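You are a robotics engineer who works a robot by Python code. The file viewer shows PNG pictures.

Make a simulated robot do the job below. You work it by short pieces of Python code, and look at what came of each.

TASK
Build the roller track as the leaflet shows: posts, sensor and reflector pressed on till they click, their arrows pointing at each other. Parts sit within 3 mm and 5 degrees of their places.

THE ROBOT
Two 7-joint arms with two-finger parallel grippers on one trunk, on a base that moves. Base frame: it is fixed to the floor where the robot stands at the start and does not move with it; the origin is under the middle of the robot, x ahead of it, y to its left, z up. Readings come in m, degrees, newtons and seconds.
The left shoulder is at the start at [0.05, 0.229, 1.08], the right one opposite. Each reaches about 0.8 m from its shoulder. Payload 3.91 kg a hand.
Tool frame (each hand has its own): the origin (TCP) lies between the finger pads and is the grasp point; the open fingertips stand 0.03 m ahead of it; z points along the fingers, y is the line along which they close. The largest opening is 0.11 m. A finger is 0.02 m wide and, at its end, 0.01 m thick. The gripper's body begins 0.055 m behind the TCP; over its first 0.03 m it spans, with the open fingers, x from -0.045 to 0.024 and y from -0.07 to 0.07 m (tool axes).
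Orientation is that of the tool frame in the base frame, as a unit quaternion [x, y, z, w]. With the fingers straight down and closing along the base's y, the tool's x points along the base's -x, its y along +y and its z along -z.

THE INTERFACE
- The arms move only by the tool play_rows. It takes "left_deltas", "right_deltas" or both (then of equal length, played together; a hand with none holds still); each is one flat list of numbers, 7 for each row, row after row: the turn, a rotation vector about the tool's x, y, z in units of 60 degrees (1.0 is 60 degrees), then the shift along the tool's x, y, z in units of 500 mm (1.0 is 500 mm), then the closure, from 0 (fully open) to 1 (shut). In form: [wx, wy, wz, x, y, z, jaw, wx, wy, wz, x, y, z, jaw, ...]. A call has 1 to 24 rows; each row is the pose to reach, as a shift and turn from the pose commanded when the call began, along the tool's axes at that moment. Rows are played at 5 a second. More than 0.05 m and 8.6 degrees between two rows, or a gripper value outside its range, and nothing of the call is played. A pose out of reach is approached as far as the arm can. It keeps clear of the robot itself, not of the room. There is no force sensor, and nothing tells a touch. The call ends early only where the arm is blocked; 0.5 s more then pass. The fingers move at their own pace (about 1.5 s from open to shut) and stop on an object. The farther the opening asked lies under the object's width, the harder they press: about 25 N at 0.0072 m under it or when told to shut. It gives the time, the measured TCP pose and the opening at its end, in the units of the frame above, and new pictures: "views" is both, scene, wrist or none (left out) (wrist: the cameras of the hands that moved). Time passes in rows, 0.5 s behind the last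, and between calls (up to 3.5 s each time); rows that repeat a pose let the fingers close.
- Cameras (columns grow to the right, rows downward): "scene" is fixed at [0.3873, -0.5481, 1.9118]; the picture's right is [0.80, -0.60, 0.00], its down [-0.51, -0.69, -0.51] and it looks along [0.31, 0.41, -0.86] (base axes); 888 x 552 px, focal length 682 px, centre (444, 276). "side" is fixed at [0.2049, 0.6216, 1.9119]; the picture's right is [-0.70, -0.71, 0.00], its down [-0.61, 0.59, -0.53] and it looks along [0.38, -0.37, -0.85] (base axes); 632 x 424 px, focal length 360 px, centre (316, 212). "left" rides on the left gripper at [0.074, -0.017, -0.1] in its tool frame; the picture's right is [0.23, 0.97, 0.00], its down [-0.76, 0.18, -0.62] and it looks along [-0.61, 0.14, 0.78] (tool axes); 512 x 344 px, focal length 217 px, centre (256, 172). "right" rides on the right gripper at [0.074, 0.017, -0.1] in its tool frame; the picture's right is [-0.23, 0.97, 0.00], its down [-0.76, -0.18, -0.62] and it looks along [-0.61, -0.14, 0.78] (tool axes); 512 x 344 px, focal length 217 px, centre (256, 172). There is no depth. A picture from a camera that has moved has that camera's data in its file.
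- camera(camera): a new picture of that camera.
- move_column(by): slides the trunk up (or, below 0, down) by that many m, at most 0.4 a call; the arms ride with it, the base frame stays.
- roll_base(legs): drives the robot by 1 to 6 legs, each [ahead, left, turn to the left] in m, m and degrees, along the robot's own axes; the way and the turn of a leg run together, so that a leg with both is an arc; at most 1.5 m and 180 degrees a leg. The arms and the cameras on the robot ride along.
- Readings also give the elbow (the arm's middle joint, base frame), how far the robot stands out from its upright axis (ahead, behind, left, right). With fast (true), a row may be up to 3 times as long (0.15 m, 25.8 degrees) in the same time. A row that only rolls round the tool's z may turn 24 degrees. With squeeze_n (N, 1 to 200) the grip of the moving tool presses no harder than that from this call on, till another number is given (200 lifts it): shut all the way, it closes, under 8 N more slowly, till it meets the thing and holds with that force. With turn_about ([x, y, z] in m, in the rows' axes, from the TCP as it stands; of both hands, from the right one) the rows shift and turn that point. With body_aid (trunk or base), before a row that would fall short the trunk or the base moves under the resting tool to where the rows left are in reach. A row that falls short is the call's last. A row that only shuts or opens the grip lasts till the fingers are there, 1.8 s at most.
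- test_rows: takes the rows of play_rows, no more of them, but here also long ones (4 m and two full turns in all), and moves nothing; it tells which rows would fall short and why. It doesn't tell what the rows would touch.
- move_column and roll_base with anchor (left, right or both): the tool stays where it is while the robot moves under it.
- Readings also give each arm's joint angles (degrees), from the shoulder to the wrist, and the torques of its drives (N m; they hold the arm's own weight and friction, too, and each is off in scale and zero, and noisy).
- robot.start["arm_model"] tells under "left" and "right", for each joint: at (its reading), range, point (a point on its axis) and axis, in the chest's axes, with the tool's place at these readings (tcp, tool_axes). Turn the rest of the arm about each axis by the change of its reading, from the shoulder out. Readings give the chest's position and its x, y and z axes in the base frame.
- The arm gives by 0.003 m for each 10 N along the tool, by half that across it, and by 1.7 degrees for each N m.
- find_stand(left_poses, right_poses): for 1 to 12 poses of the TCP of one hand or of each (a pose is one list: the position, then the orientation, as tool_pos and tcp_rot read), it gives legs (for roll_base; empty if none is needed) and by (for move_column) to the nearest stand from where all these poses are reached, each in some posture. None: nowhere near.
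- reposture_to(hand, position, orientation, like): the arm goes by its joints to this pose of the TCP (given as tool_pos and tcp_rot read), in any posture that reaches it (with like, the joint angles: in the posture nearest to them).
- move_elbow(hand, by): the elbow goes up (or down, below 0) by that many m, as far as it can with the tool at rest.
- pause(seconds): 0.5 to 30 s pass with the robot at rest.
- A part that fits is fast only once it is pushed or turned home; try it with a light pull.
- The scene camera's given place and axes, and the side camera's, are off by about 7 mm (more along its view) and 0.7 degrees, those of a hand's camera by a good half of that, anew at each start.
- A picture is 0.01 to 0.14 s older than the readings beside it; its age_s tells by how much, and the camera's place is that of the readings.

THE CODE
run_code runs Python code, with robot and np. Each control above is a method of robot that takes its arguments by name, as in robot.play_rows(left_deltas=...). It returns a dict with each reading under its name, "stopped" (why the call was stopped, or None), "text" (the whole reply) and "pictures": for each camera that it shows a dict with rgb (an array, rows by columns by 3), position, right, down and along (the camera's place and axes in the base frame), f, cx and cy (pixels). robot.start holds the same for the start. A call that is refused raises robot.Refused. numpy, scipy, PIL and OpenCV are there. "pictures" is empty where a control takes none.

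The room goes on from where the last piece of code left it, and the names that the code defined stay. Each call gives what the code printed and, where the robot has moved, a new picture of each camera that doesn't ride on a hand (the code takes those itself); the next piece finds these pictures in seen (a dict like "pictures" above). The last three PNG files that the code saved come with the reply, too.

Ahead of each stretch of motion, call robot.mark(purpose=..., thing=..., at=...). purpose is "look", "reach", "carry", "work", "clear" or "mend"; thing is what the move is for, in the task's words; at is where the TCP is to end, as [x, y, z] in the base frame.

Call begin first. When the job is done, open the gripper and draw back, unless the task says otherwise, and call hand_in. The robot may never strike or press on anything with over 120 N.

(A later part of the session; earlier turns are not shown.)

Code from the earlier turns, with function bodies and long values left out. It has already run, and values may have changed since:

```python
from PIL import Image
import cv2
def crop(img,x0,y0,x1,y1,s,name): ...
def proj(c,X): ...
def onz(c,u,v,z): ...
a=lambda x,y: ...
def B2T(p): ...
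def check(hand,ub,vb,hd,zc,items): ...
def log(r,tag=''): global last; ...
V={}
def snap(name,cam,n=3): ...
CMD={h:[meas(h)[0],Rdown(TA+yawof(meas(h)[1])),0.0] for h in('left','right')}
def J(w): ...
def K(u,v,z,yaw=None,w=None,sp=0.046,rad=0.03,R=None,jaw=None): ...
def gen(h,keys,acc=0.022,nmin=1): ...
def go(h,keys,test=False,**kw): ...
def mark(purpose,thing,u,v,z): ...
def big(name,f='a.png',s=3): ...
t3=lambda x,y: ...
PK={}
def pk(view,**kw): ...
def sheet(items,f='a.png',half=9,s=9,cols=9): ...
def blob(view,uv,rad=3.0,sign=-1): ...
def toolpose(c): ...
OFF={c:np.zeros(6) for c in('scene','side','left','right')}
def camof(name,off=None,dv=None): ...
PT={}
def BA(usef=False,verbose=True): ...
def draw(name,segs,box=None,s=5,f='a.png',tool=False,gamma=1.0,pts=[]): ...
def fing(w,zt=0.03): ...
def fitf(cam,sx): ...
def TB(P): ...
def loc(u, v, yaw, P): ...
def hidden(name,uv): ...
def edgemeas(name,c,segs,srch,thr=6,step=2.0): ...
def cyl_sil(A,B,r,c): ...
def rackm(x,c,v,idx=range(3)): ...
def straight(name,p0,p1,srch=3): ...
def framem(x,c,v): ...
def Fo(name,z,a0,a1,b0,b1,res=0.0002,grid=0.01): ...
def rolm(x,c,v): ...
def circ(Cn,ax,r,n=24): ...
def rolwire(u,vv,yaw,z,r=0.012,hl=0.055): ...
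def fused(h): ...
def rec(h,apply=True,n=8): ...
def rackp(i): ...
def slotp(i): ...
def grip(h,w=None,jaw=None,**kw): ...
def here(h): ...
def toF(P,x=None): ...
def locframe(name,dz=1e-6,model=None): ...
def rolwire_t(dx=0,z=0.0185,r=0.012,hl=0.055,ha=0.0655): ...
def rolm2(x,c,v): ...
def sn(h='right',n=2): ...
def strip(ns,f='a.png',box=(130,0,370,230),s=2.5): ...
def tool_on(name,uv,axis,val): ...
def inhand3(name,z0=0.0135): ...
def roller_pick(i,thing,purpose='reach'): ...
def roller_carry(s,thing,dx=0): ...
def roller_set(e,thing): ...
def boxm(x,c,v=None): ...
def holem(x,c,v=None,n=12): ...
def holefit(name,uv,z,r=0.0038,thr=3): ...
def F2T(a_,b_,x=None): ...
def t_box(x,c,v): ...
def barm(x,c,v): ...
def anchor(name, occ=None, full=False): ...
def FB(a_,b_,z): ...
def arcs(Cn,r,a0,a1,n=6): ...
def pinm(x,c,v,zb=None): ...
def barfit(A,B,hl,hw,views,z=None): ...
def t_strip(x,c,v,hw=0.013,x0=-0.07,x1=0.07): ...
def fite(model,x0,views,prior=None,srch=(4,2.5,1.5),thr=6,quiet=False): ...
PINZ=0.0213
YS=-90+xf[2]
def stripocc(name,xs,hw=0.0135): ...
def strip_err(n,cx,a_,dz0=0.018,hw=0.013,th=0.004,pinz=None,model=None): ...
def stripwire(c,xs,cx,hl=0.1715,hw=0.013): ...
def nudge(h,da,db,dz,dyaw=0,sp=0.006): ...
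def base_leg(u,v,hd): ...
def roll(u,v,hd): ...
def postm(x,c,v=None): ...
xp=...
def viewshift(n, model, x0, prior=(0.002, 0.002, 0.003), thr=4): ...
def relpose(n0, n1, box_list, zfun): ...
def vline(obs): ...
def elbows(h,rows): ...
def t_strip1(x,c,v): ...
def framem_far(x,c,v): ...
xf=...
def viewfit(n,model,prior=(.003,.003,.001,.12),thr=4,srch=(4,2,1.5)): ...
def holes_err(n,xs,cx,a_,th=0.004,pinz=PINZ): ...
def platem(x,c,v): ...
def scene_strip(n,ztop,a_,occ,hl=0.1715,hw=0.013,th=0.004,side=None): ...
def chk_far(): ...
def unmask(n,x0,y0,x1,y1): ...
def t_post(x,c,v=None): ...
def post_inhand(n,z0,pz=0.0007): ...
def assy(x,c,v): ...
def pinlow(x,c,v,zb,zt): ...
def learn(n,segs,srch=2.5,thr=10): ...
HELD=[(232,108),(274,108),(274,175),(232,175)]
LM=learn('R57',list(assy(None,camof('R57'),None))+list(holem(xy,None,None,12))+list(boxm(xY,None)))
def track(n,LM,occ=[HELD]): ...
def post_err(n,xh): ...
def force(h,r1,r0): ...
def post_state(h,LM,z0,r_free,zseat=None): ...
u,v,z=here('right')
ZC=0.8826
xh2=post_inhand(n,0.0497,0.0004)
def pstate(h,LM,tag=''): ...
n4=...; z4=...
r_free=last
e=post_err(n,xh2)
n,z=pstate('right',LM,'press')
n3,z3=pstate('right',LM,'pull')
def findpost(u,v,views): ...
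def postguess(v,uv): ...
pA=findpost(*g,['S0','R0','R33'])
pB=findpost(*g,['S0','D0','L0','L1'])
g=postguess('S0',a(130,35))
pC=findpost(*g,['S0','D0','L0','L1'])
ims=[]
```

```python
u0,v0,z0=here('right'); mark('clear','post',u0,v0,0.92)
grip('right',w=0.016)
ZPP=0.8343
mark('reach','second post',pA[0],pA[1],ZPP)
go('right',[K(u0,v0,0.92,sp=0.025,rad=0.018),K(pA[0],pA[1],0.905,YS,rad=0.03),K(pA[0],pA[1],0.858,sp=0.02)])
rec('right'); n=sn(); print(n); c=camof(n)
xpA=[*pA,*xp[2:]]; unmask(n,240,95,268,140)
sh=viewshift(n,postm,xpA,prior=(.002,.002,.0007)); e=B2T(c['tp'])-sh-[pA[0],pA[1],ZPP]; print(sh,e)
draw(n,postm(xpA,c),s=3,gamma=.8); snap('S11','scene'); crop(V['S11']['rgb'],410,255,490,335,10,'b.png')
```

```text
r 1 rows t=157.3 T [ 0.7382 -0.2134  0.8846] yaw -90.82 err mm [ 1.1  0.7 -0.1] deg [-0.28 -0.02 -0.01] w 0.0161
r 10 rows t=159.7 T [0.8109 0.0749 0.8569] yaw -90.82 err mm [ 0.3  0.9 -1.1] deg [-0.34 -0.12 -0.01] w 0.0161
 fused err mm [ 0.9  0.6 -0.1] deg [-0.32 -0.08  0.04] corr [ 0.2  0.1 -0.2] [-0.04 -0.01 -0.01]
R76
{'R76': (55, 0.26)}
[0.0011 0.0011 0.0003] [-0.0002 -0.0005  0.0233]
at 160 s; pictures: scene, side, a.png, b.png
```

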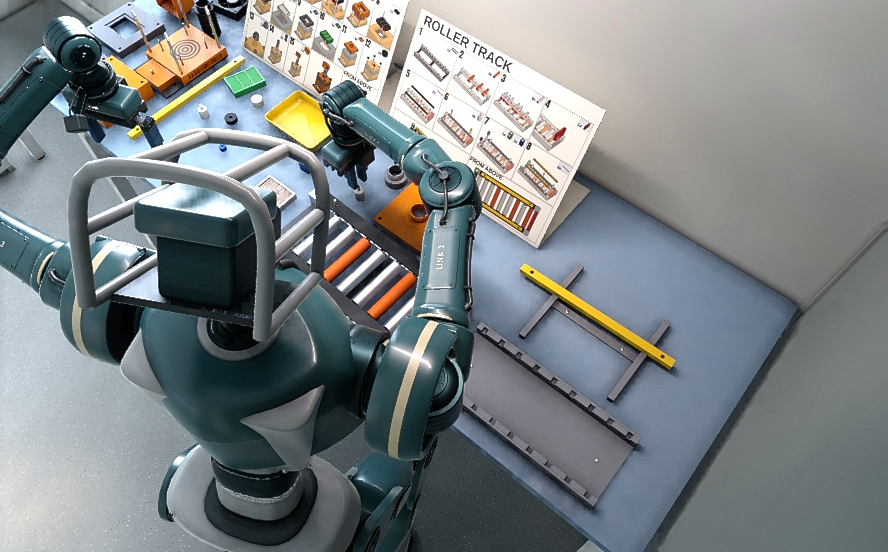

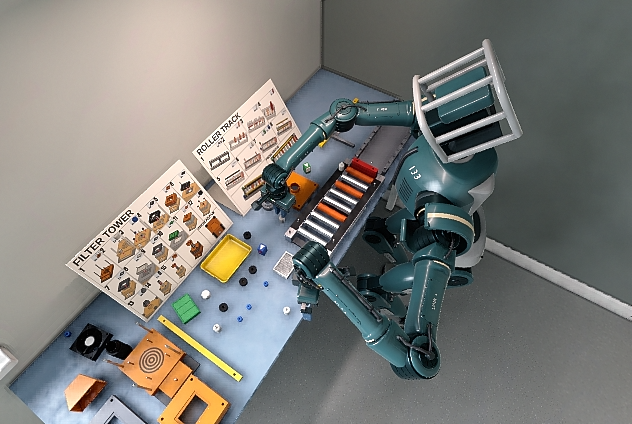

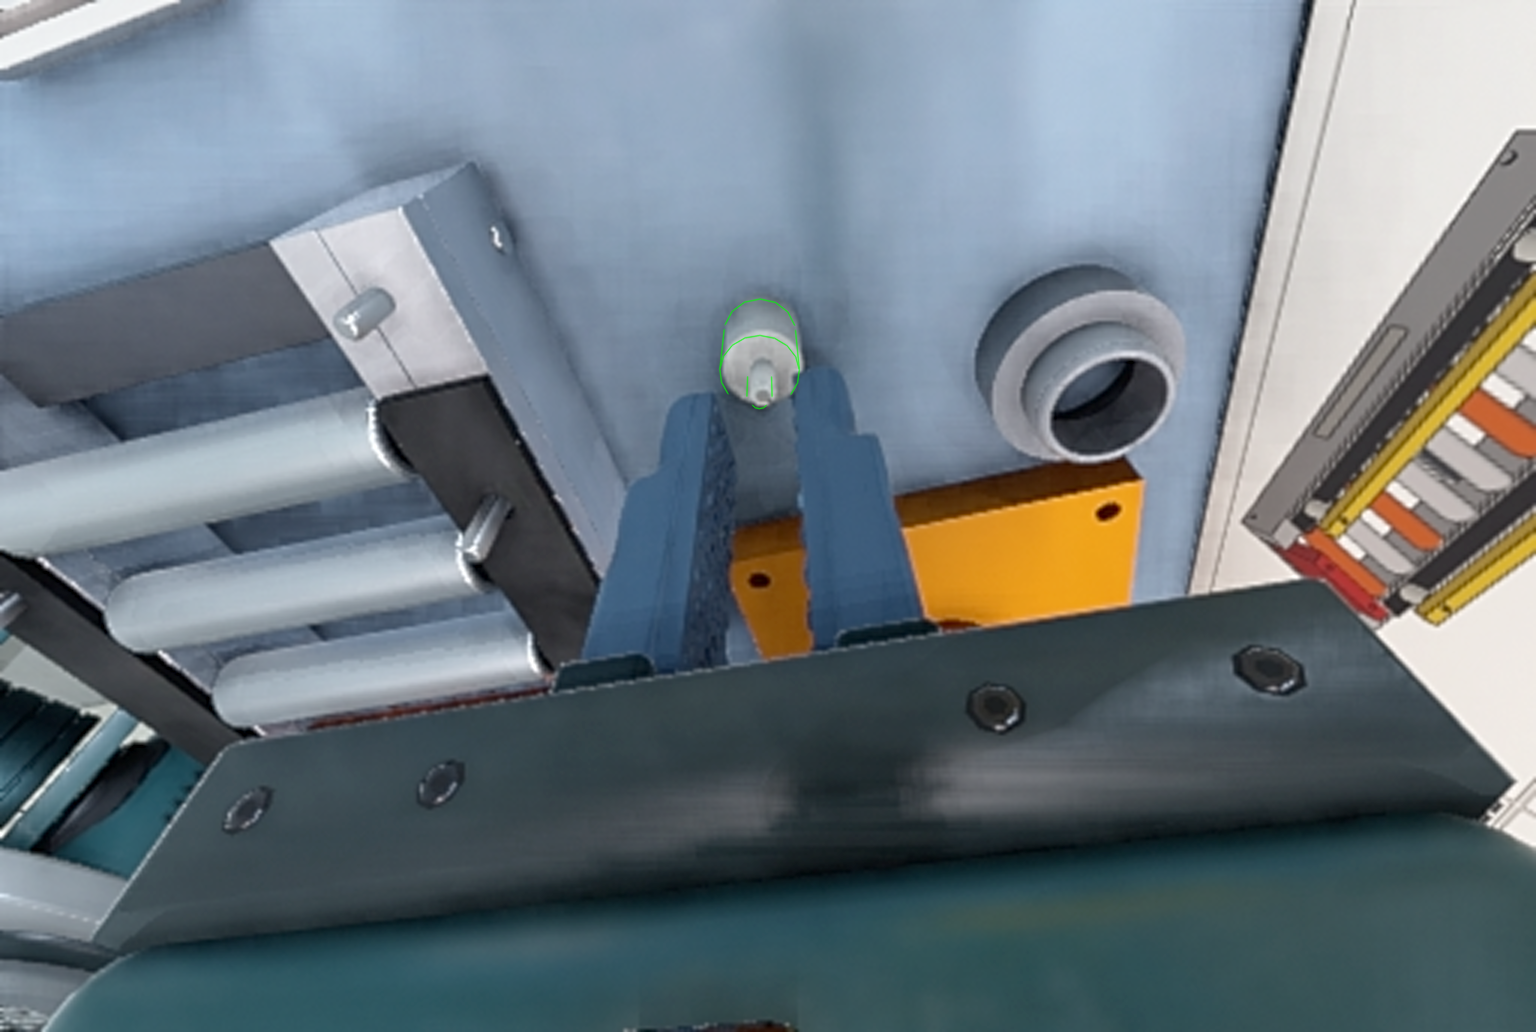

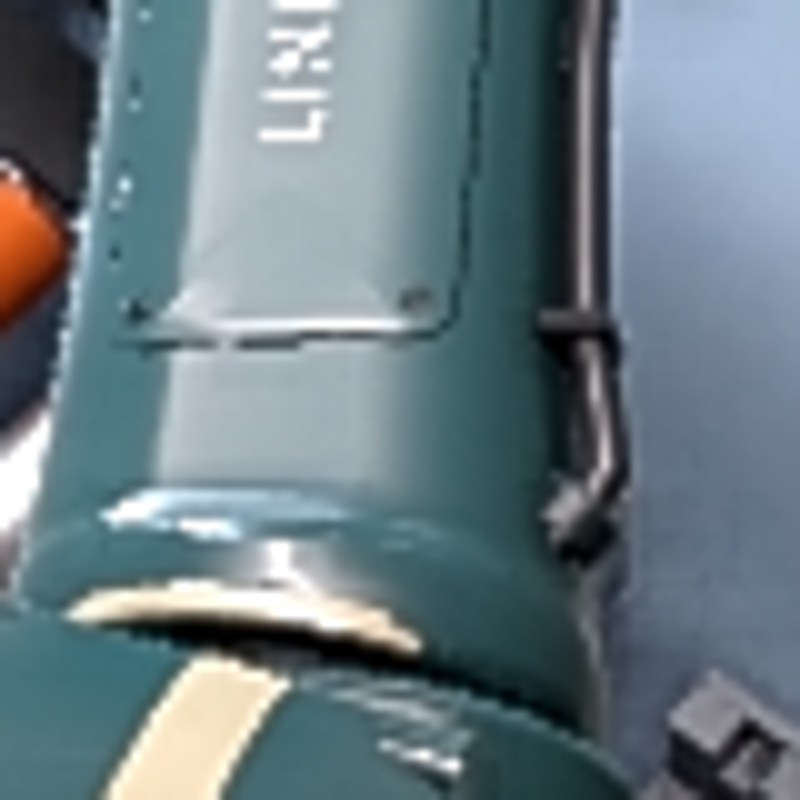

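```python
u,v,z=here('right')
go('right',[K(u-e[0]*.5,v-e[1]*.5,z-e[2],w=0.0115,sp=0.01)])
n1=sn(); grip('right',jaw=1.0); n2=sn()
u0,v0,_=here('right'); u,v=F2T(0.072,0.138)
mark('carry','second post',u,v,0.884)
go('right',[K(u0,v0,0.92,sp=0.025,rad=0.03),K(u,v,0.9165,sp=0.025)])
rec('right'); n=sn(); print(n1,n2,n,B2T(camof(n1)['tp']),B2T(camof(n2)['tp']))
xg=post_inhand(n2,0.0500,0.0004); xh=post_inhand(n,0.0500,0.0004); print(xg,xh)
unmask(n,240,90,268,113); c=camof(n)
x=fite(lambda x,c,v:pinlow(x,c,v,xf[3]+.0045,xf[3]+.014),[.072,.138],[n],prior=[.003,.003],srch=(3,2,1.5),thr=3); print('pin',x)
xs2=fite(lambda x,c,v:pinm([*x,xf[3]+.0131,.003,.0017],c,v),[.072,.1895],[n],prior=[.003,.003],srch=(3,2,1.5),thr=4); print('sensor pin',xs2)
print('post base',toF(c['tp']+c['tR']@xh[:3]))
draw(n,list(t_post(xh,c))+list(pinlow(x,c,None,xf[3]+.0045,xf[3]+.014))+list(assy(None,c,None))+list(pinm([*xs2,xf[3]+.0131,.003,.0017],c,None)),(190,20,320,160),8,'a.png',gamma=.7); big(n,'b.png',2)
```

```text
r 3 rows t=160.7 T [0.8115 0.0751 0.8349] yaw -90.82 err mm [0.6 0.8 0.4] deg [-0.28  0.05  0.  ] w 0.0113
r 1 rows t=161.3 T [0.8114 0.075  0.8348] yaw -90.82 err mm [0.5 0.7 0.3] deg [-0.3  -0.11  0.  ] w 0.0051
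r 7 rows t=163.1 T [0.7421 0.066  0.9163] yaw -90.91 err mm [ 1.  -0.1 -0.2] deg [-0.21 -0.04 -0.08] w 0.0051
 fused err mm [ 0.7 -0.2 -0.8] deg [-0.2  -0.08 -0.06] corr [ 0.1  0.  -0.2] [-0.03 -0.01 -0.01]
R77 R78 R79 [0.8119 0.0748 0.835 ] [0.8119 0.0747 0.8349]
{'R78': (24, 0.19)}
{'R79': (29, 0.17)}
[-0.0002  0.0003  0.05   -0.6261] [0.0007 0.0004 0.05   1.185 ]
{'R79': (16, 0.1)}
pin [0.0736 0.1382]
{'R79': (28, 0.2)}
sensor pin [0.0725 0.1885]
post base [0.0731 0.1383 0.8658]
at 163 s; pictures: scene, side, a.png, b.png
```

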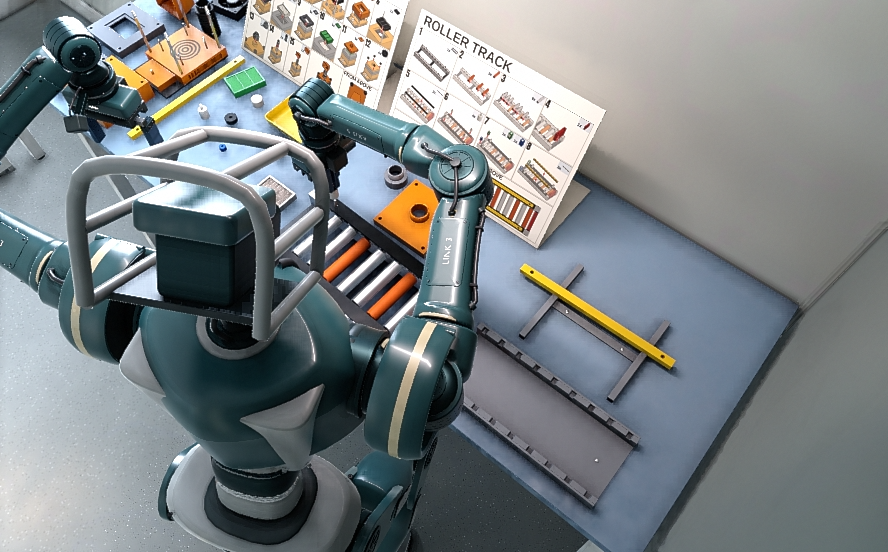

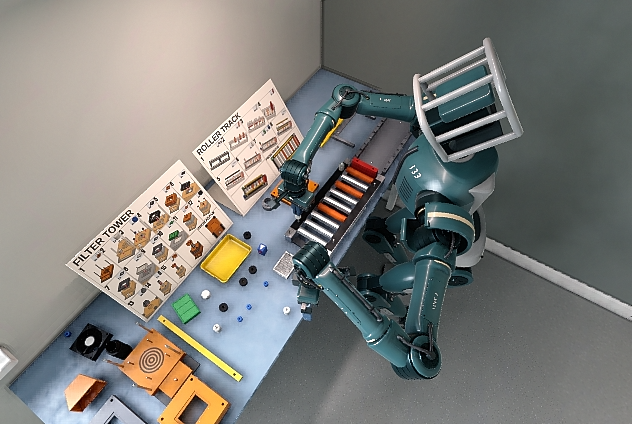

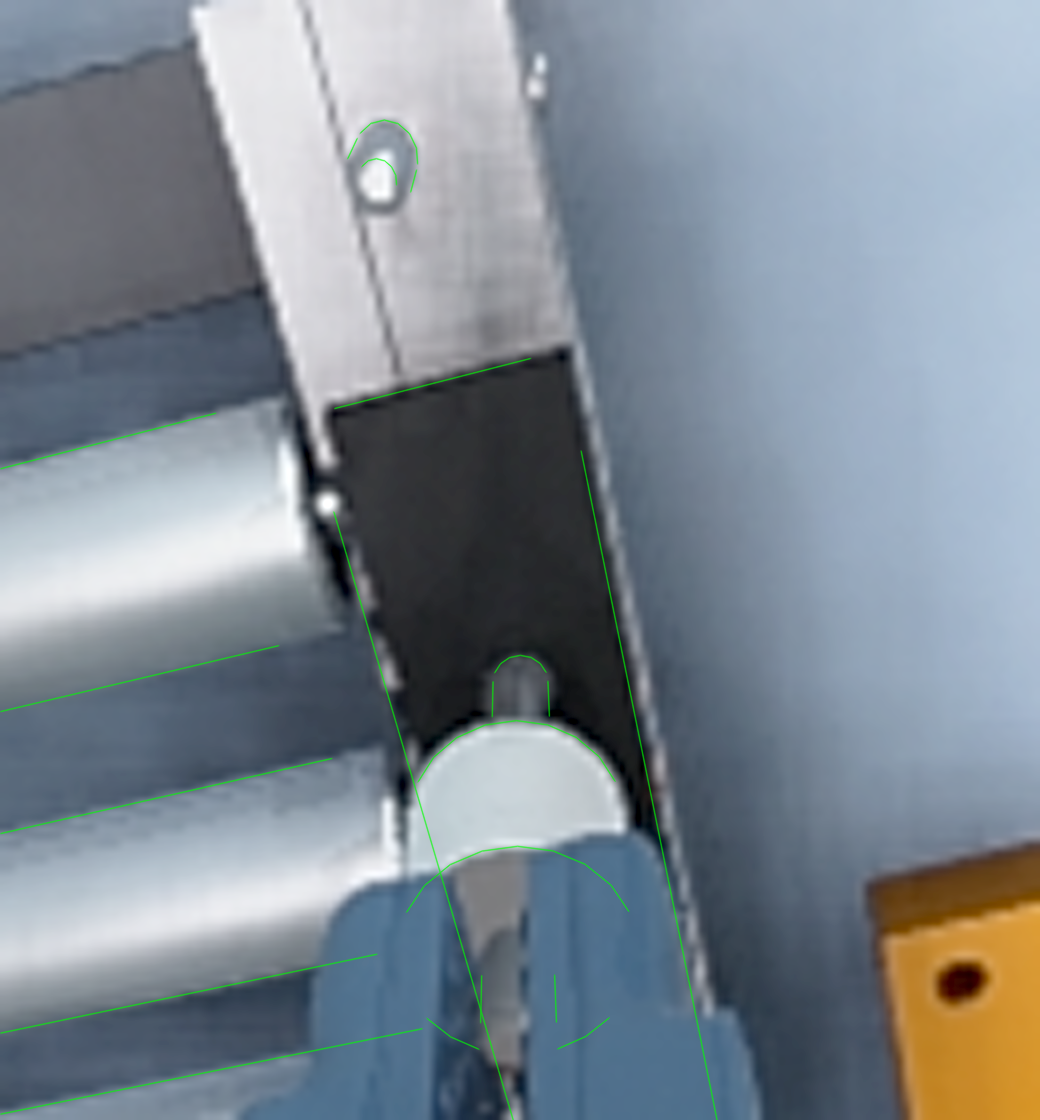

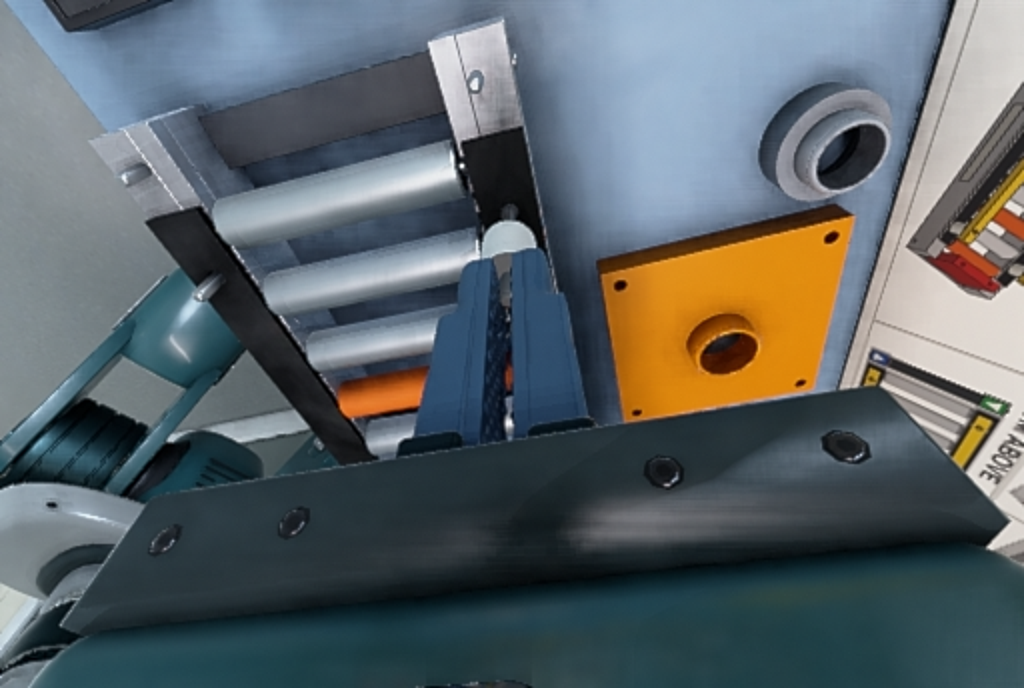

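```python
import io,contextlib
def quiet(f,*a_,**k_):
    with contextlib.redirect_stdout(io.StringIO()): return f(*a_,**k_)
def mate(h,LM,TG,xh,e0,depth,thing,over=0.0075,pull=0.0021,occ=None):
    global r_free
    occ=occ or [HELD]; bias=[]
    def st(tag):
        n=sn(h); quiet(track,n,LM,occ); c=camof(n); e=toF(c['tp']+c['tR']@xh[:3])-TG; dz=c['tp'][2]-CMD[h][0][2]
        print(tag,n,'base-tip mm',(e*1000).round(1),'z over cmd %.1f'%(dz*1000),'F',force(h,last,r_free)[0]); return n,e,dz
    r_free=last
    quiet(go,h,[nudge(h,-e0[0],-e0[1],-0.003,0,0.012),nudge(h,-e0[0],-e0[1],-e0[2]+0.0025,0,0.008)])
    r_free=last; n,e,dz=st('tip'); bias.append(dz)
    assert np.abs(e[:2]).max()<0.0025
    quiet(go,h,[nudge(h,-.7*e[0],-.7*e[1],-0.0008,0,0.003),nudge(h,-.7*e[0],-.7*e[1],-e[2]-0.006,0,0.004)])
    n,e,dz=st('on'); assert dz-bias[0]<0.0028,'jammed'; bias.append(dz); b_=np.mean(bias)
    u,v,z=here(h); zs=z+dz-(depth+e[2]); mark('work',thing,u,v,zs)
    quiet(go,h,[K(u,v,zs-b_-over,sp=0.005)])
    n,e1,dz=st('press'); zs=CMD[h][0][2]+dz
    quiet(go,h,[K(u,v,zs-b_-0.001,sp=0.006,rad=0.0005),K(u,v,zs-b_+pull,sp=0.002)])
    n2,e2,dz=st('pull'); print('rose by mm %.1f, arm bent by %.1f'%((e2[2]-e1[2])*1000,(b_-dz)*1000)); return n,n2,e2[2]-e1[2]
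def lmodel(c):
    o=list(assy(None,c,None)); z=xf[3]
    for s in(-1,1):
        for aa in(xf[5],xf[6]): o.append([FB(s*aa,.174,z),FB(s*aa,.201,z)]); o.append([FB(s*aa,-.178,z),FB(s*aa,-.201,z)])
        for bb in(-1,1): o.append([FB(s*(xf[5]+.002),bb*xf[4],z),FB(s*(xf[6]-.002),bb*xf[4],z)])
    for k in['o1','o2','o3','o4']: o+=list(holem([*B2T(PT[k]),0.0036],c,None,12))
    return o
HELD=[(232,100),(274,100),(274,175),(232,175)]
V[n]['occ']=[HELD]; LM=learn(n,lmodel(camof(n))); print(len(LM))
TG=np.array([0.0734,0.1381,xf[3]+PINZ]); xh=np.array([0.0004,0.0003,0.05,0]); e=post_err(n,xh)
n1,n2,rise=mate('right',LM,TG,xh,e-[0.0003,0,0],0.0152,'second post')
strip([n1,n2],box=(215,85,295,180),s=8)
```

```text
356
post base - pin tip mm [-0.4 -0.1 16.8]
tip R80 base-tip mm [ 0.8 -0.6  3.4] z over cmd 0.4 F [0. 0. 0.]
on R81 base-tip mm [-0.4 -0.1 -5.9] z over cmd 0.6 F [-1.  -1.2  0.8]
press R82 base-tip mm [ -0.7  -0.3 -15.2] z over cmd 8.0 F [-2.3 -3.8 14.6]
pull R83 base-tip mm [ -0.7  -0.3 -15.1] z over cmd -1.5 F [-1.4 -0.9 -5.1]
rose by mm 0.1, arm bent by 2.0
at 167 s; pictures: scene, side, a.png
```

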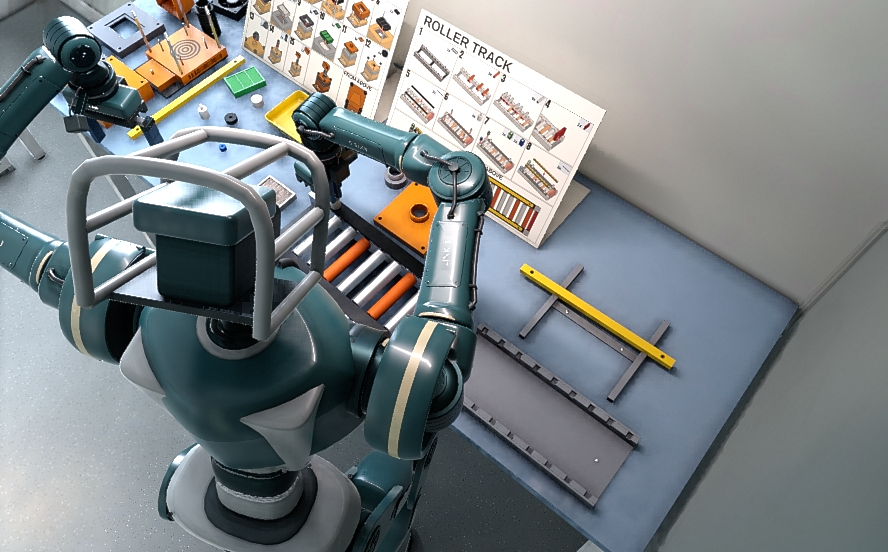

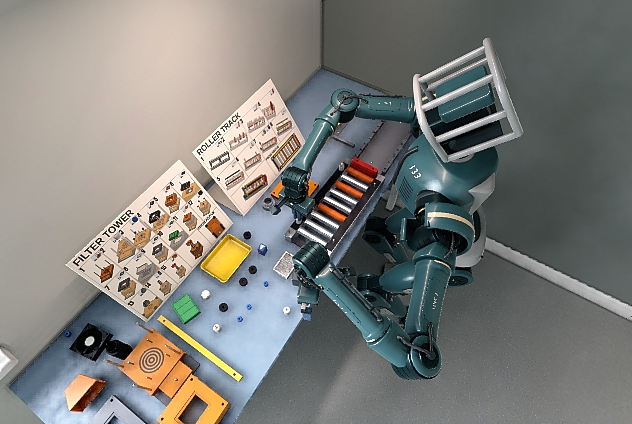

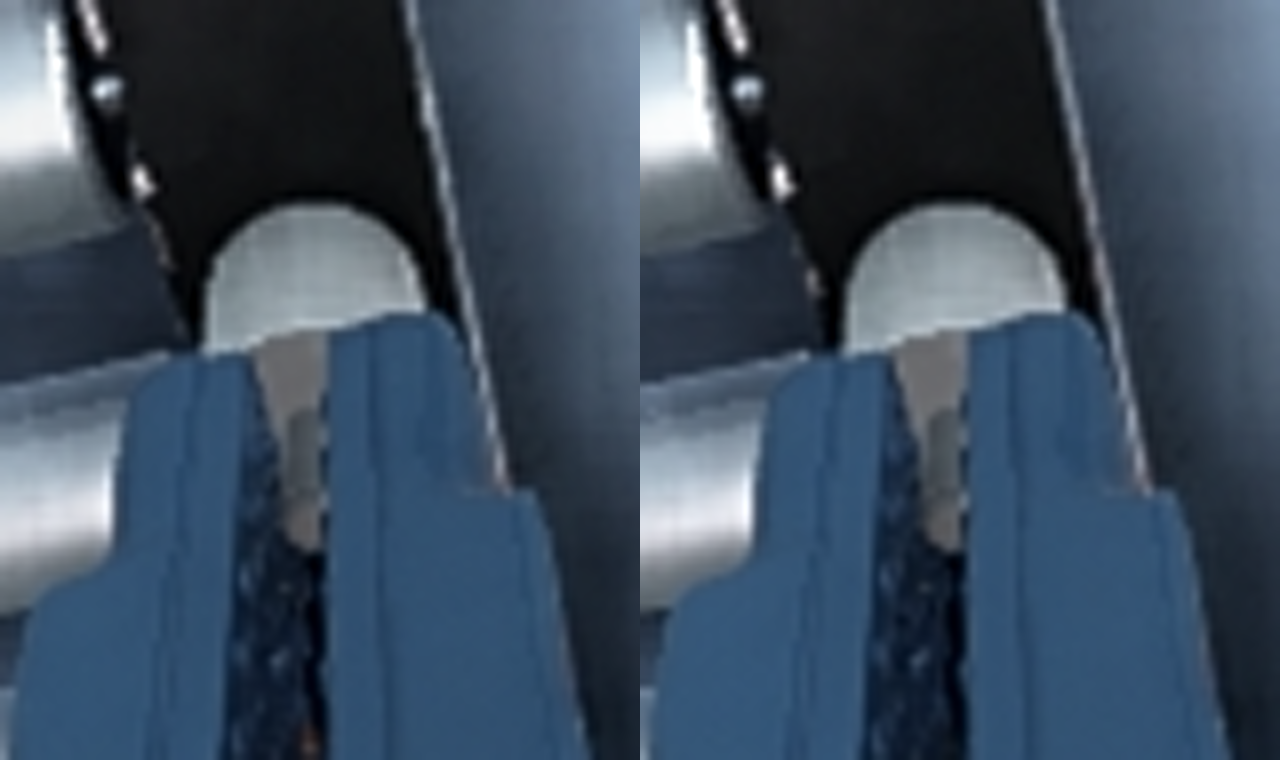

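```python
u0,v0,z0=here('right'); mark('clear','second post',0.894,-0.381,0.95)
grip('right',w=0.016)
go('right',[K(u0,v0,0.935,sp=0.025,rad=0.025),K(0.894,-0.381,0.95,-150,w=0.036)])
nR=sn()
mark('reach','third post',pB[0],pB[1],ZPP)
roll(0.295,-0.05,0)
nR2=sn(); nL=sn('left'); print(nR,nR2,nL); snap('S12','scene'); big(nL,'a.png',2)
Image.fromarray(Fo('S12',xf[3]+.004,-.1,.1,-.22,.22,0.0003,0.02)).save('b.png')
```

```text
r 1 rows t=167.3 T [0.7413 0.0673 0.8853] yaw -90.66 err mm [-0.   0.7 -0. ] deg [-0.35 -0.02  0.18] w 0.0158
r 13 rows t=170.6 T [ 0.8956 -0.3809  0.9509] yaw -149.93 err mm [1.6 0.1 0.9] deg [0.45 0.07 0.07] w 0.0359
stopped None chest [ 0.2959 -0.0529  1.0829] 0.12044510771370831
left T [0.6349 0.3594 1.04  ] yaw 0.21 tilt [0. 0.] w 0.1102 q [115.1, 84.1, -88.4, 112.4, 103.3, -113.5, 31.1] elb [0.39 0.48 1.1 ]
right T [ 0.7212 -0.4223  0.9509] yaw -172.15 tilt [-0.12 -0.11] w 0.0359 q [111.6, 70.9, -105.7, 104.2, -82.0, 93.0, 24.9] elb [ 0.46 -0.57  1.13]
t 172.7 stopped None
R84 R85 L86
at 173 s; pictures: scene, side, a.png, b.png
```

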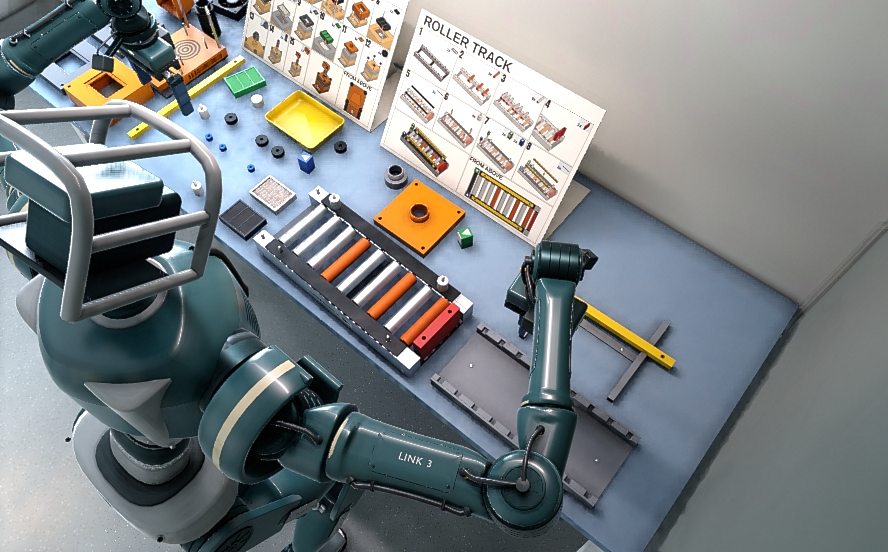

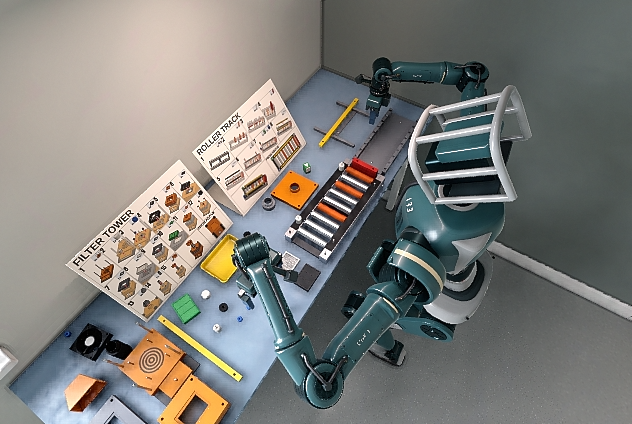

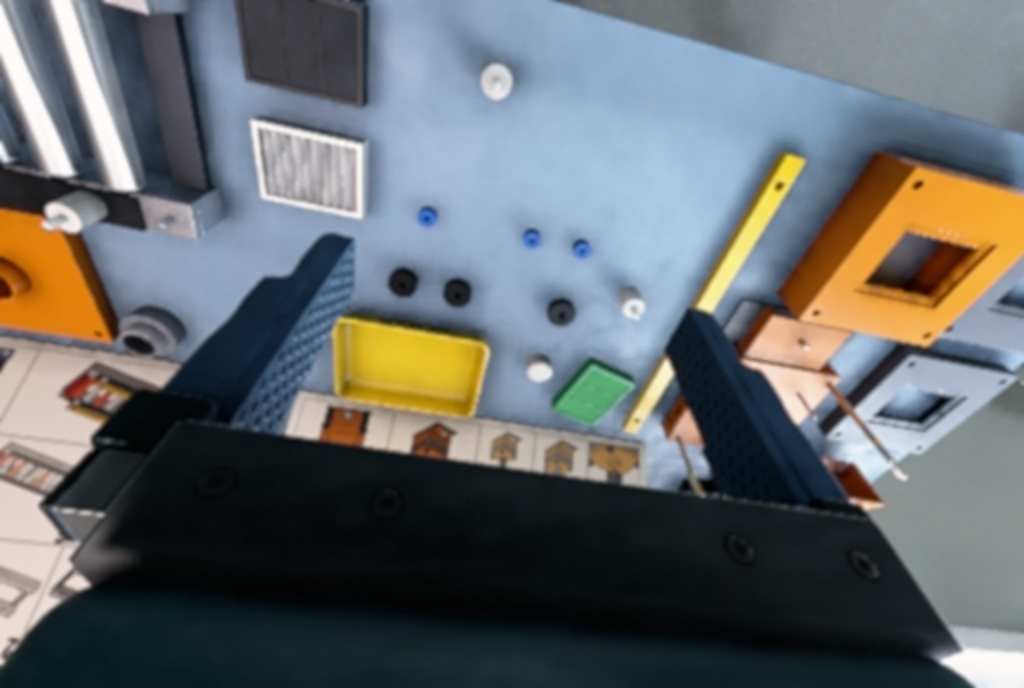

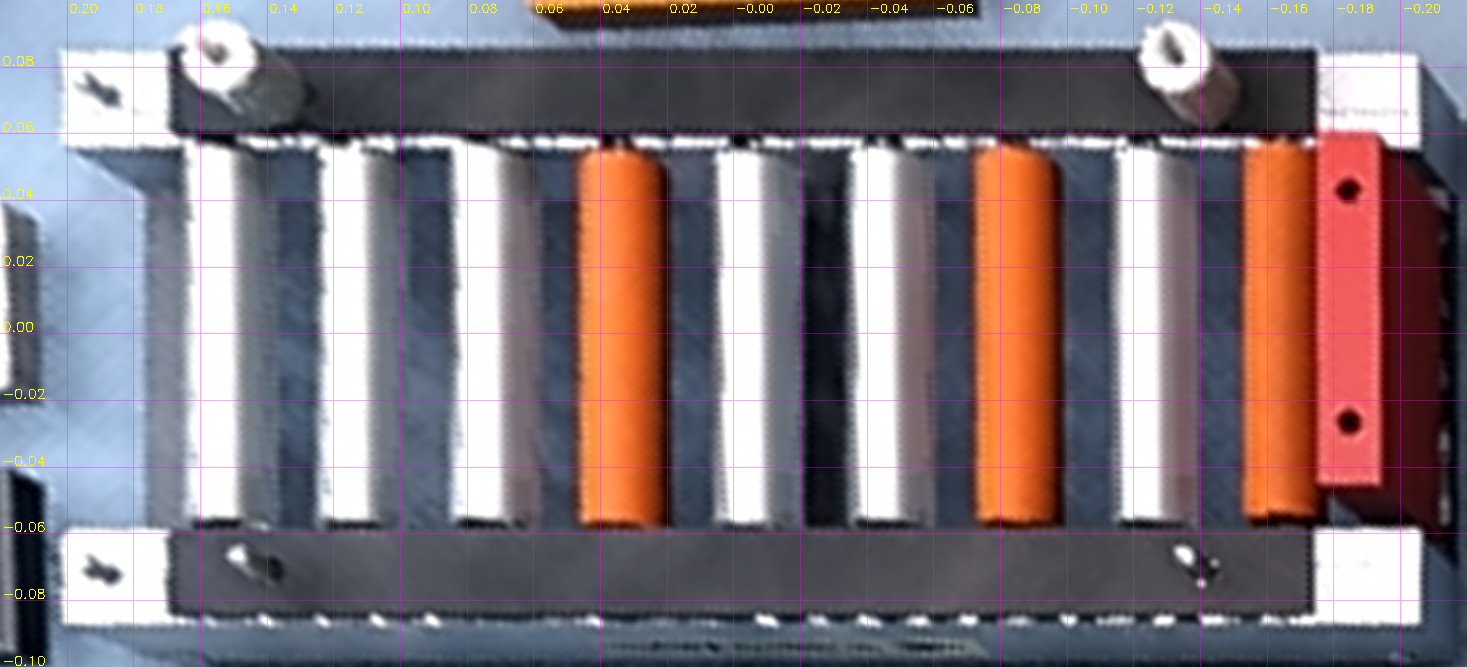

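```python
import inspect
nl=sn('left'); print(nl)
Image.fromarray(cv2.resize(V[nl]['rgb'],None,fx=2,fy=2,interpolation=cv2.INTER_CUBIC)).save('l.png')
p=robot.camera(camera='scene')['pictures']['scene']; Image.fromarray(cv2.resize(p['rgb'],None,fx=1.5,fy=1.5,interpolation=cv2.INTER_CUBIC)).save('s.png')
p=robot.camera(camera='side')['pictures']['side']; Image.fromarray(cv2.resize(p['rgb'],None,fx=2,fy=2,interpolation=cv2.INTER_CUBIC)).save('d.png')
print(xp, pB,pC, OFF, xf)
```

```text
L87
[ 0.9302 -0.4695  0.7842  0.0237  0.01    0.0143] [0.6023 0.3357] [0.7485 0.4949] {'scene': array([ 0.0047,  0.0043, -0.0007, -0.0012, -0.0037,  0.0004]), 'side': array([ 0.0035,  0.0017,  0.0002,  0.0027, -0.0034,  0.0068]), 'left': array([ 0.0033, -0.0042,  0.0004,  0.005 , -0.0004,  0.0016]), 'right': array([-0.0017,  0.0005, -0.0004, -0.0029, -0.0068,  0.0013])} [ 0.667  -0.0708 -0.8905  0.8276  0.2041  0.0579  0.0861 -0.0023  0.04    0.0051  0.068 ]
at 173 s; pictures: l.png, s.png, d.png
```

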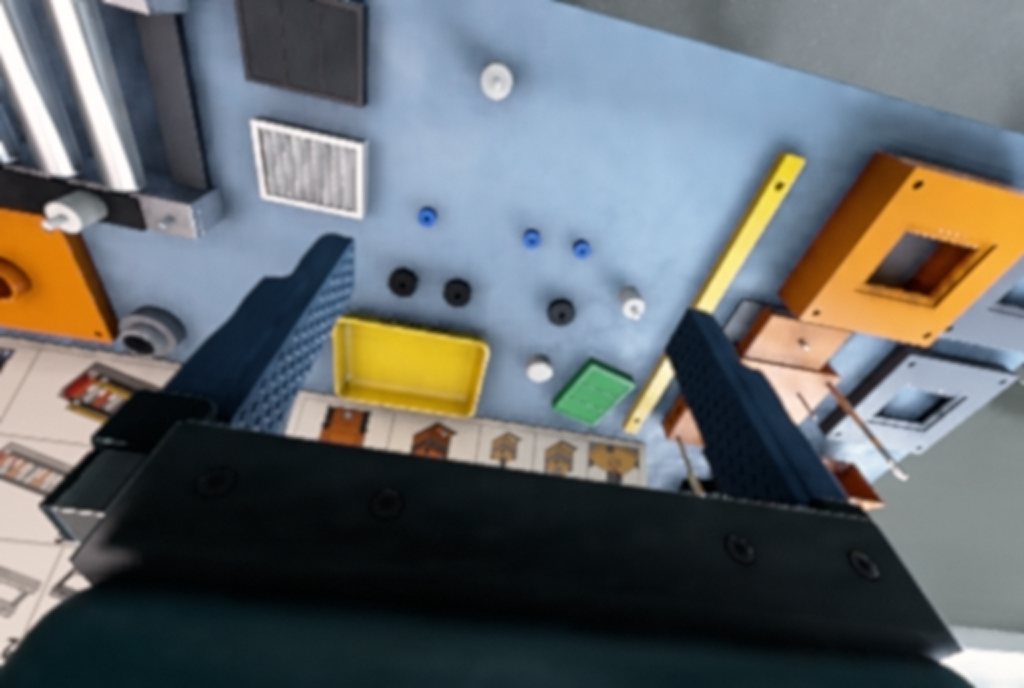

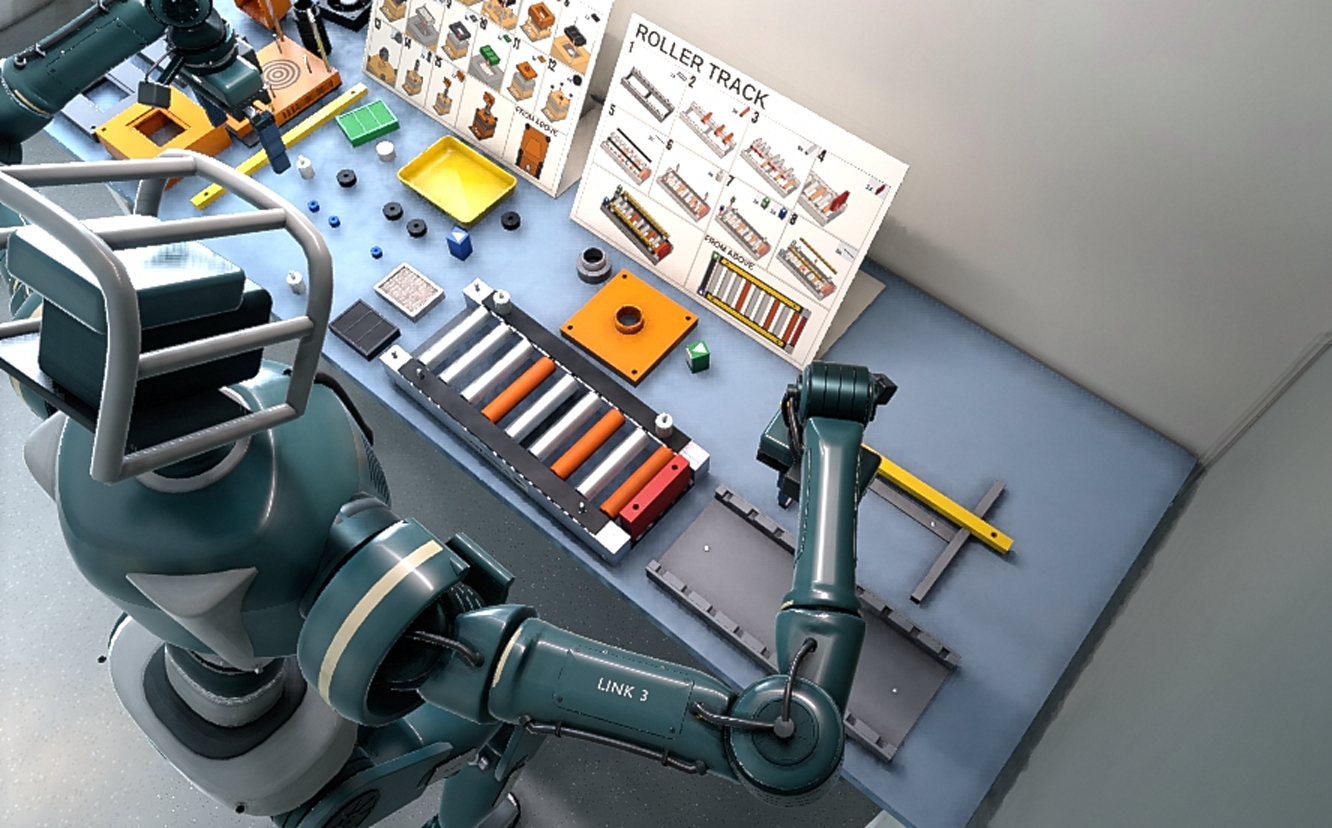

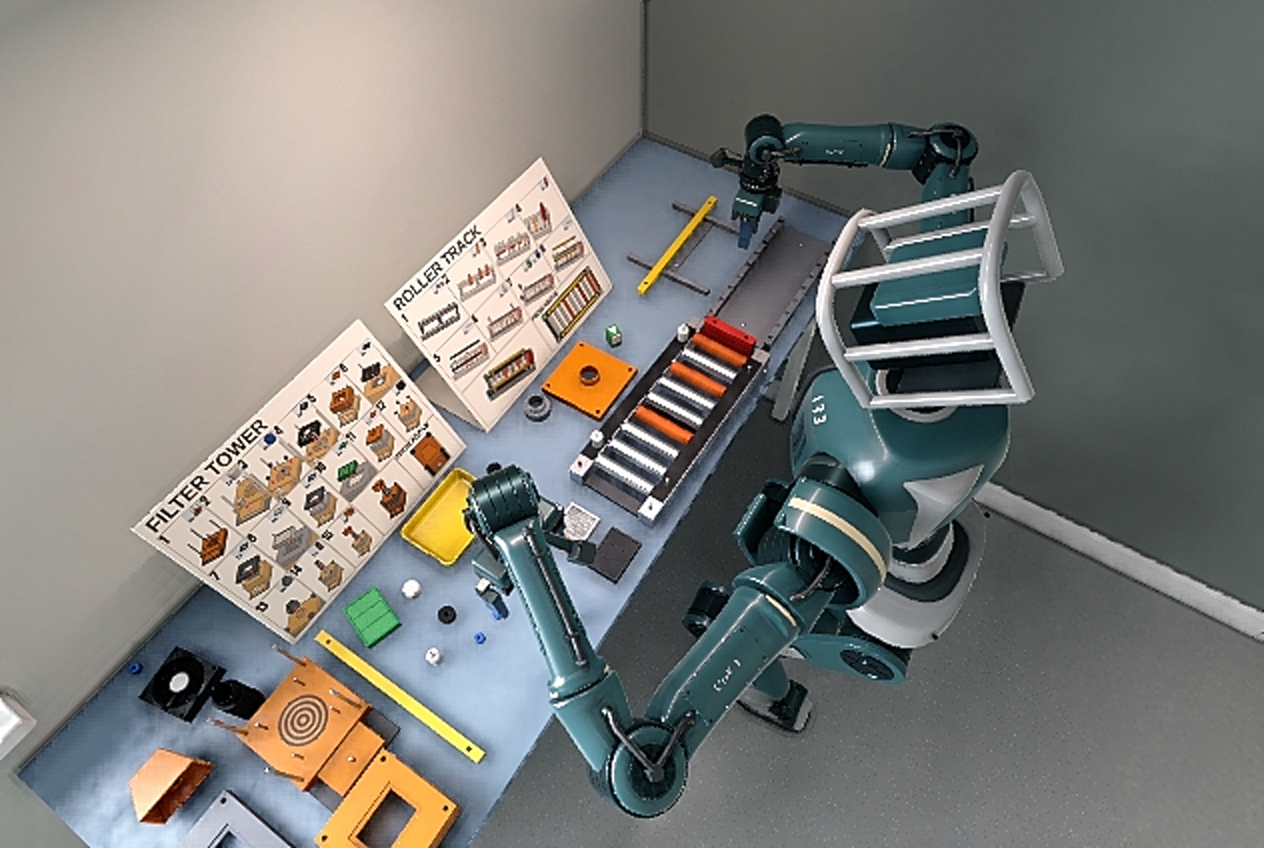

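```python
print({k:B2T(v).round(4).tolist() for k,v in PT.items()})
print([ (v,k) for v,k in PK if v[0]=='L'])
```

```text
{'bA': [0.8171, -0.3132, 0.803], 'bB': [0.8355, -0.5919, 0.8036], 'cFIL': [0.7297, 0.1333, 0.8253], 'cFIR': [0.7214, -0.2758, 0.8275], 'cFOL': [0.7562, 0.1318, 0.8271], 'cFOR': [0.7494, -0.276, 0.8273], 'cNIL': [0.6123, 0.1349, 0.8277], 'cNIR': [0.6057, -0.2741, 0.8265], 'cNOL': [0.5844, 0.1347, 0.8276], 'cNOR': [0.5779, -0.2737, 0.8262], 'fA': [1.0546, -0.3767, 0.7884], 'o1': [0.7901, -0.0037, 0.8016], 'o2': [0.9016, -0.0013, 0.8019], 'o3': [0.9039, -0.1136, 0.8022], 'o4': [0.7923, -0.1157, 0.8019], 'pFR': [0.7365, -0.2135, 0.8487], 'pNR': [0.5921, -0.2112, 0.8485], 'r1': [0.8232, -0.2314, 0.8421], 'r2': [0.8886, -0.2488, 0.8421], 'scr': [0.6669, -0.3404, 0.7884], 'spF': [0.698, -0.2643, 0.8291], 'spN': [0.6301, -0.2632, 0.8295], 'stA': [0.867, -0.4077, 0.7882], 'stB': [0.8684, -0.5269, 0.7872], 'w1': [0.8747, 0.1927, 0.7997], 'w2': [0.7791, 0.2856, 0.7994], 'w3': [0.778, 0.3355, 0.8002], 'w4': [0.7761, 0.4351, 0.8008], 'y2A': [0.6221, 0.5653, 0.797], 'y2B': [0.9014, 0.5666, 0.7972], 'yA': [0.8816, -0.3119, 0.8103], 'yB': [0.8913, -0.5915, 0.8101], 'pR': [0.9304, -0.469, 0.8222], 'fB': [1.0474, -0.6559, 0.7892]}
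[('L0', 'o4'), ('L0', 'o1'), ('L0', 'o2'), ('L0', 'r1'), ('L0', 'r2'), ('L0', 'yA'), ('L0', 'w1'), ('L0', 'w2'), ('L0', 'w3'), ('L0', 'y2A'), ('L0', 'cNOL'), ('L0', 'cNIL'), ('L0', 'cFIL'), ('L0', 'cFOL'), ('L1', 'o1'), ('L1', 'o2'), ('L1', 'w2'), ('L1', 'w3'), ('L1', 'w4'), ('L1', 'y2A'), ('L1', 'y2B'), ('L1', 'cFOL'), ('L1', 'cNIL')]
at 173 s; pictures: none, as the robot has not moved
```

```python
c=camof('L87')
segs=postm([*pB,*xp[2:]],c)+postm([*pC,*xp[2:]],c)+postm([*F2T(.072,.138),0.834,*xp[3:]],c)+list(assy(None,c,None))
a=draw('L87',segs,(0,20,350,180),4,'a.png')
for v in ['L0','L1','L2','L3','L87','S0','D0','S12']:
    try:
        print(v, (findpost(*pB,[v])-pB).round(4)*1000,(findpost(*pC,[v])-pC).round(4)*1000, B2T(camof(v)['position']))
    except Exception as e: print(v,'fail',e)
```

```text
{'L0': (45, 0.11)}
{'L0': (46, 0.13)}
L0 [ 0.1 -0.1] [0.3 0.4] [0.5142 0.092  1.2337]
{'L1': (35, 0.12)}
{'L1': (42, 0.12)}
L1 [-0.2  0.1] [-0.2 -0.2] [0.544  0.3387 1.1388]
{'L2': (34, 0.13)}
{'L2': (43, 0.12)}
L2 [-0.1  0.2] [0.4 0.2] [0.5441 0.3384 1.14  ]
{'L3': (44, 0.08)}
{'L3': (46, 0.18)}
L3 [0.2 0.1] [0.9 0.5] [0.4559 0.261  1.14  ]
{'L87': (35, 0.13)}
{'L87': (44, 0.12)}
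L87 [-0.2  0.7] [-0.3  0.6] [0.5577 0.3381 1.1397]
{'S0': (45, 0.16)}
{'S0': (48, 0.08)}
S0 [-0.2 -0.4] [-0.2  0. ] [ 0.2597 -0.618   1.9111]
{'D0': (32, 0.15)}
{'D0': (33, 0.16)}
D0 [1.  0.1] [ 1.1 -0. ] [0.3433 0.5605 1.9121]
{'S12': (43, 0.16)}
{'S12': (48, 0.08)}
S12 [-0.3 -0.5] [-0.2 -0. ] [ 0.2597 -0.618   1.9111]
at 173 s; pictures: a.png
```

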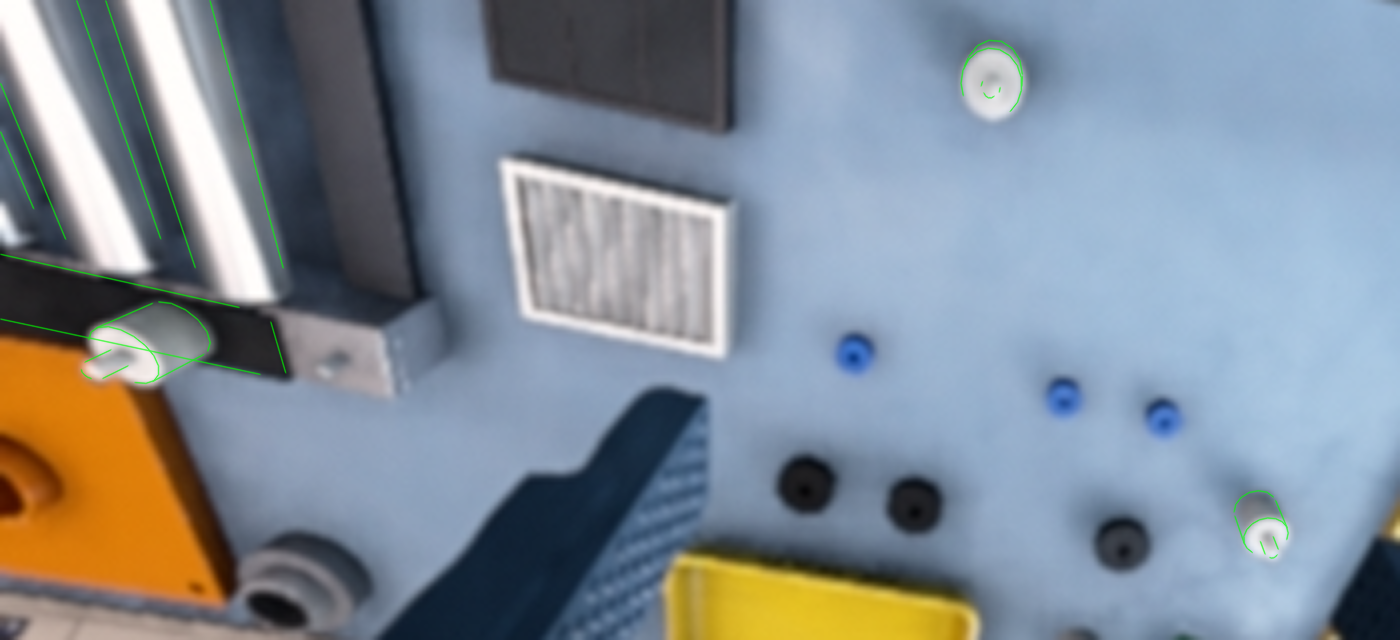

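```python
NL=F2T(-.072,.138); NR=F2T(-.072,-.142); SN=F2T(-.072,.1895); SF=F2T(.072,.1895); print(NL,NR,SN,SF)
check('left',0.296,-0.053,0,1.083,[('B',*pB,ZPP,-45),('NL',*NL,0.884,-90),('C',*pC,ZPP,-45),('NR',*NR,0.884,-90),('NR',*NR,0.884,-120),('NR',*NR,0.884,-60)])
rec('left')
ks=[K(pB[0]+0.003,pB[1]+0.002,0.89,-45,w=0.016,rad=0.03),K(*pB,0.858,-45,sp=0.025)]
go('left',ks,test=True); elbows('left',gen('left',ks))
```

```text
[0.5971 0.0683] [ 0.5928 -0.2117] [0.5979 0.1198] [0.7419 0.1175]
B            [ 74.  93. -87. 127.  83. -79. -10.] err 0.0000 elbow [0.35 0.49 1.08]
NL           [ 94.  42. -97. 134.  90. -85.   2.] err 0.0000 elbow [0.59 0.37 1.1 ]
C            [ 80.  73. -87.  72.  89. -82. -46.] err 0.0000 elbow [0.45 0.47 1.06]
NR           [ 95. -14. -95.  90.  95. -84.  13.] err 0.0000 elbow [0.64 0.08 1.11]
NR           [ 95. -14. -95.  90.  94. -84. -17.] err 0.0000 elbow [0.64 0.08 1.1 ]
NR           [ 95. -14. -95.  90.  95. -83.  43.] err 0.0000 elbow [0.64 0.08 1.11]
 fused err mm [ 0.   0.3 -0.4] deg [-0.03 -0.02 -0.18] corr [ 0.   0.3 -0.4] [-0.03 -0.02 -0.18]
8 rows every row is in reach
[[   0.633    0.358    1.028    0.386    0.484    1.1      0.     114.087 -112.167   27.568]
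 [   0.623    0.351    0.979    0.366    0.486    1.089    0.     120.172 -104.808   13.549]
 [   0.613    0.343    0.928    0.35     0.487    1.087    0.     124.991  -95.66    -1.088]
 [   0.604    0.337    0.873    0.345    0.487    1.088    0.     127.706  -85.338  -11.113]
 [   0.602    0.336    0.858    0.346    0.487    1.09     0.     127.779  -82.277  -10.683]]
at 173 s; pictures: scene, side
```

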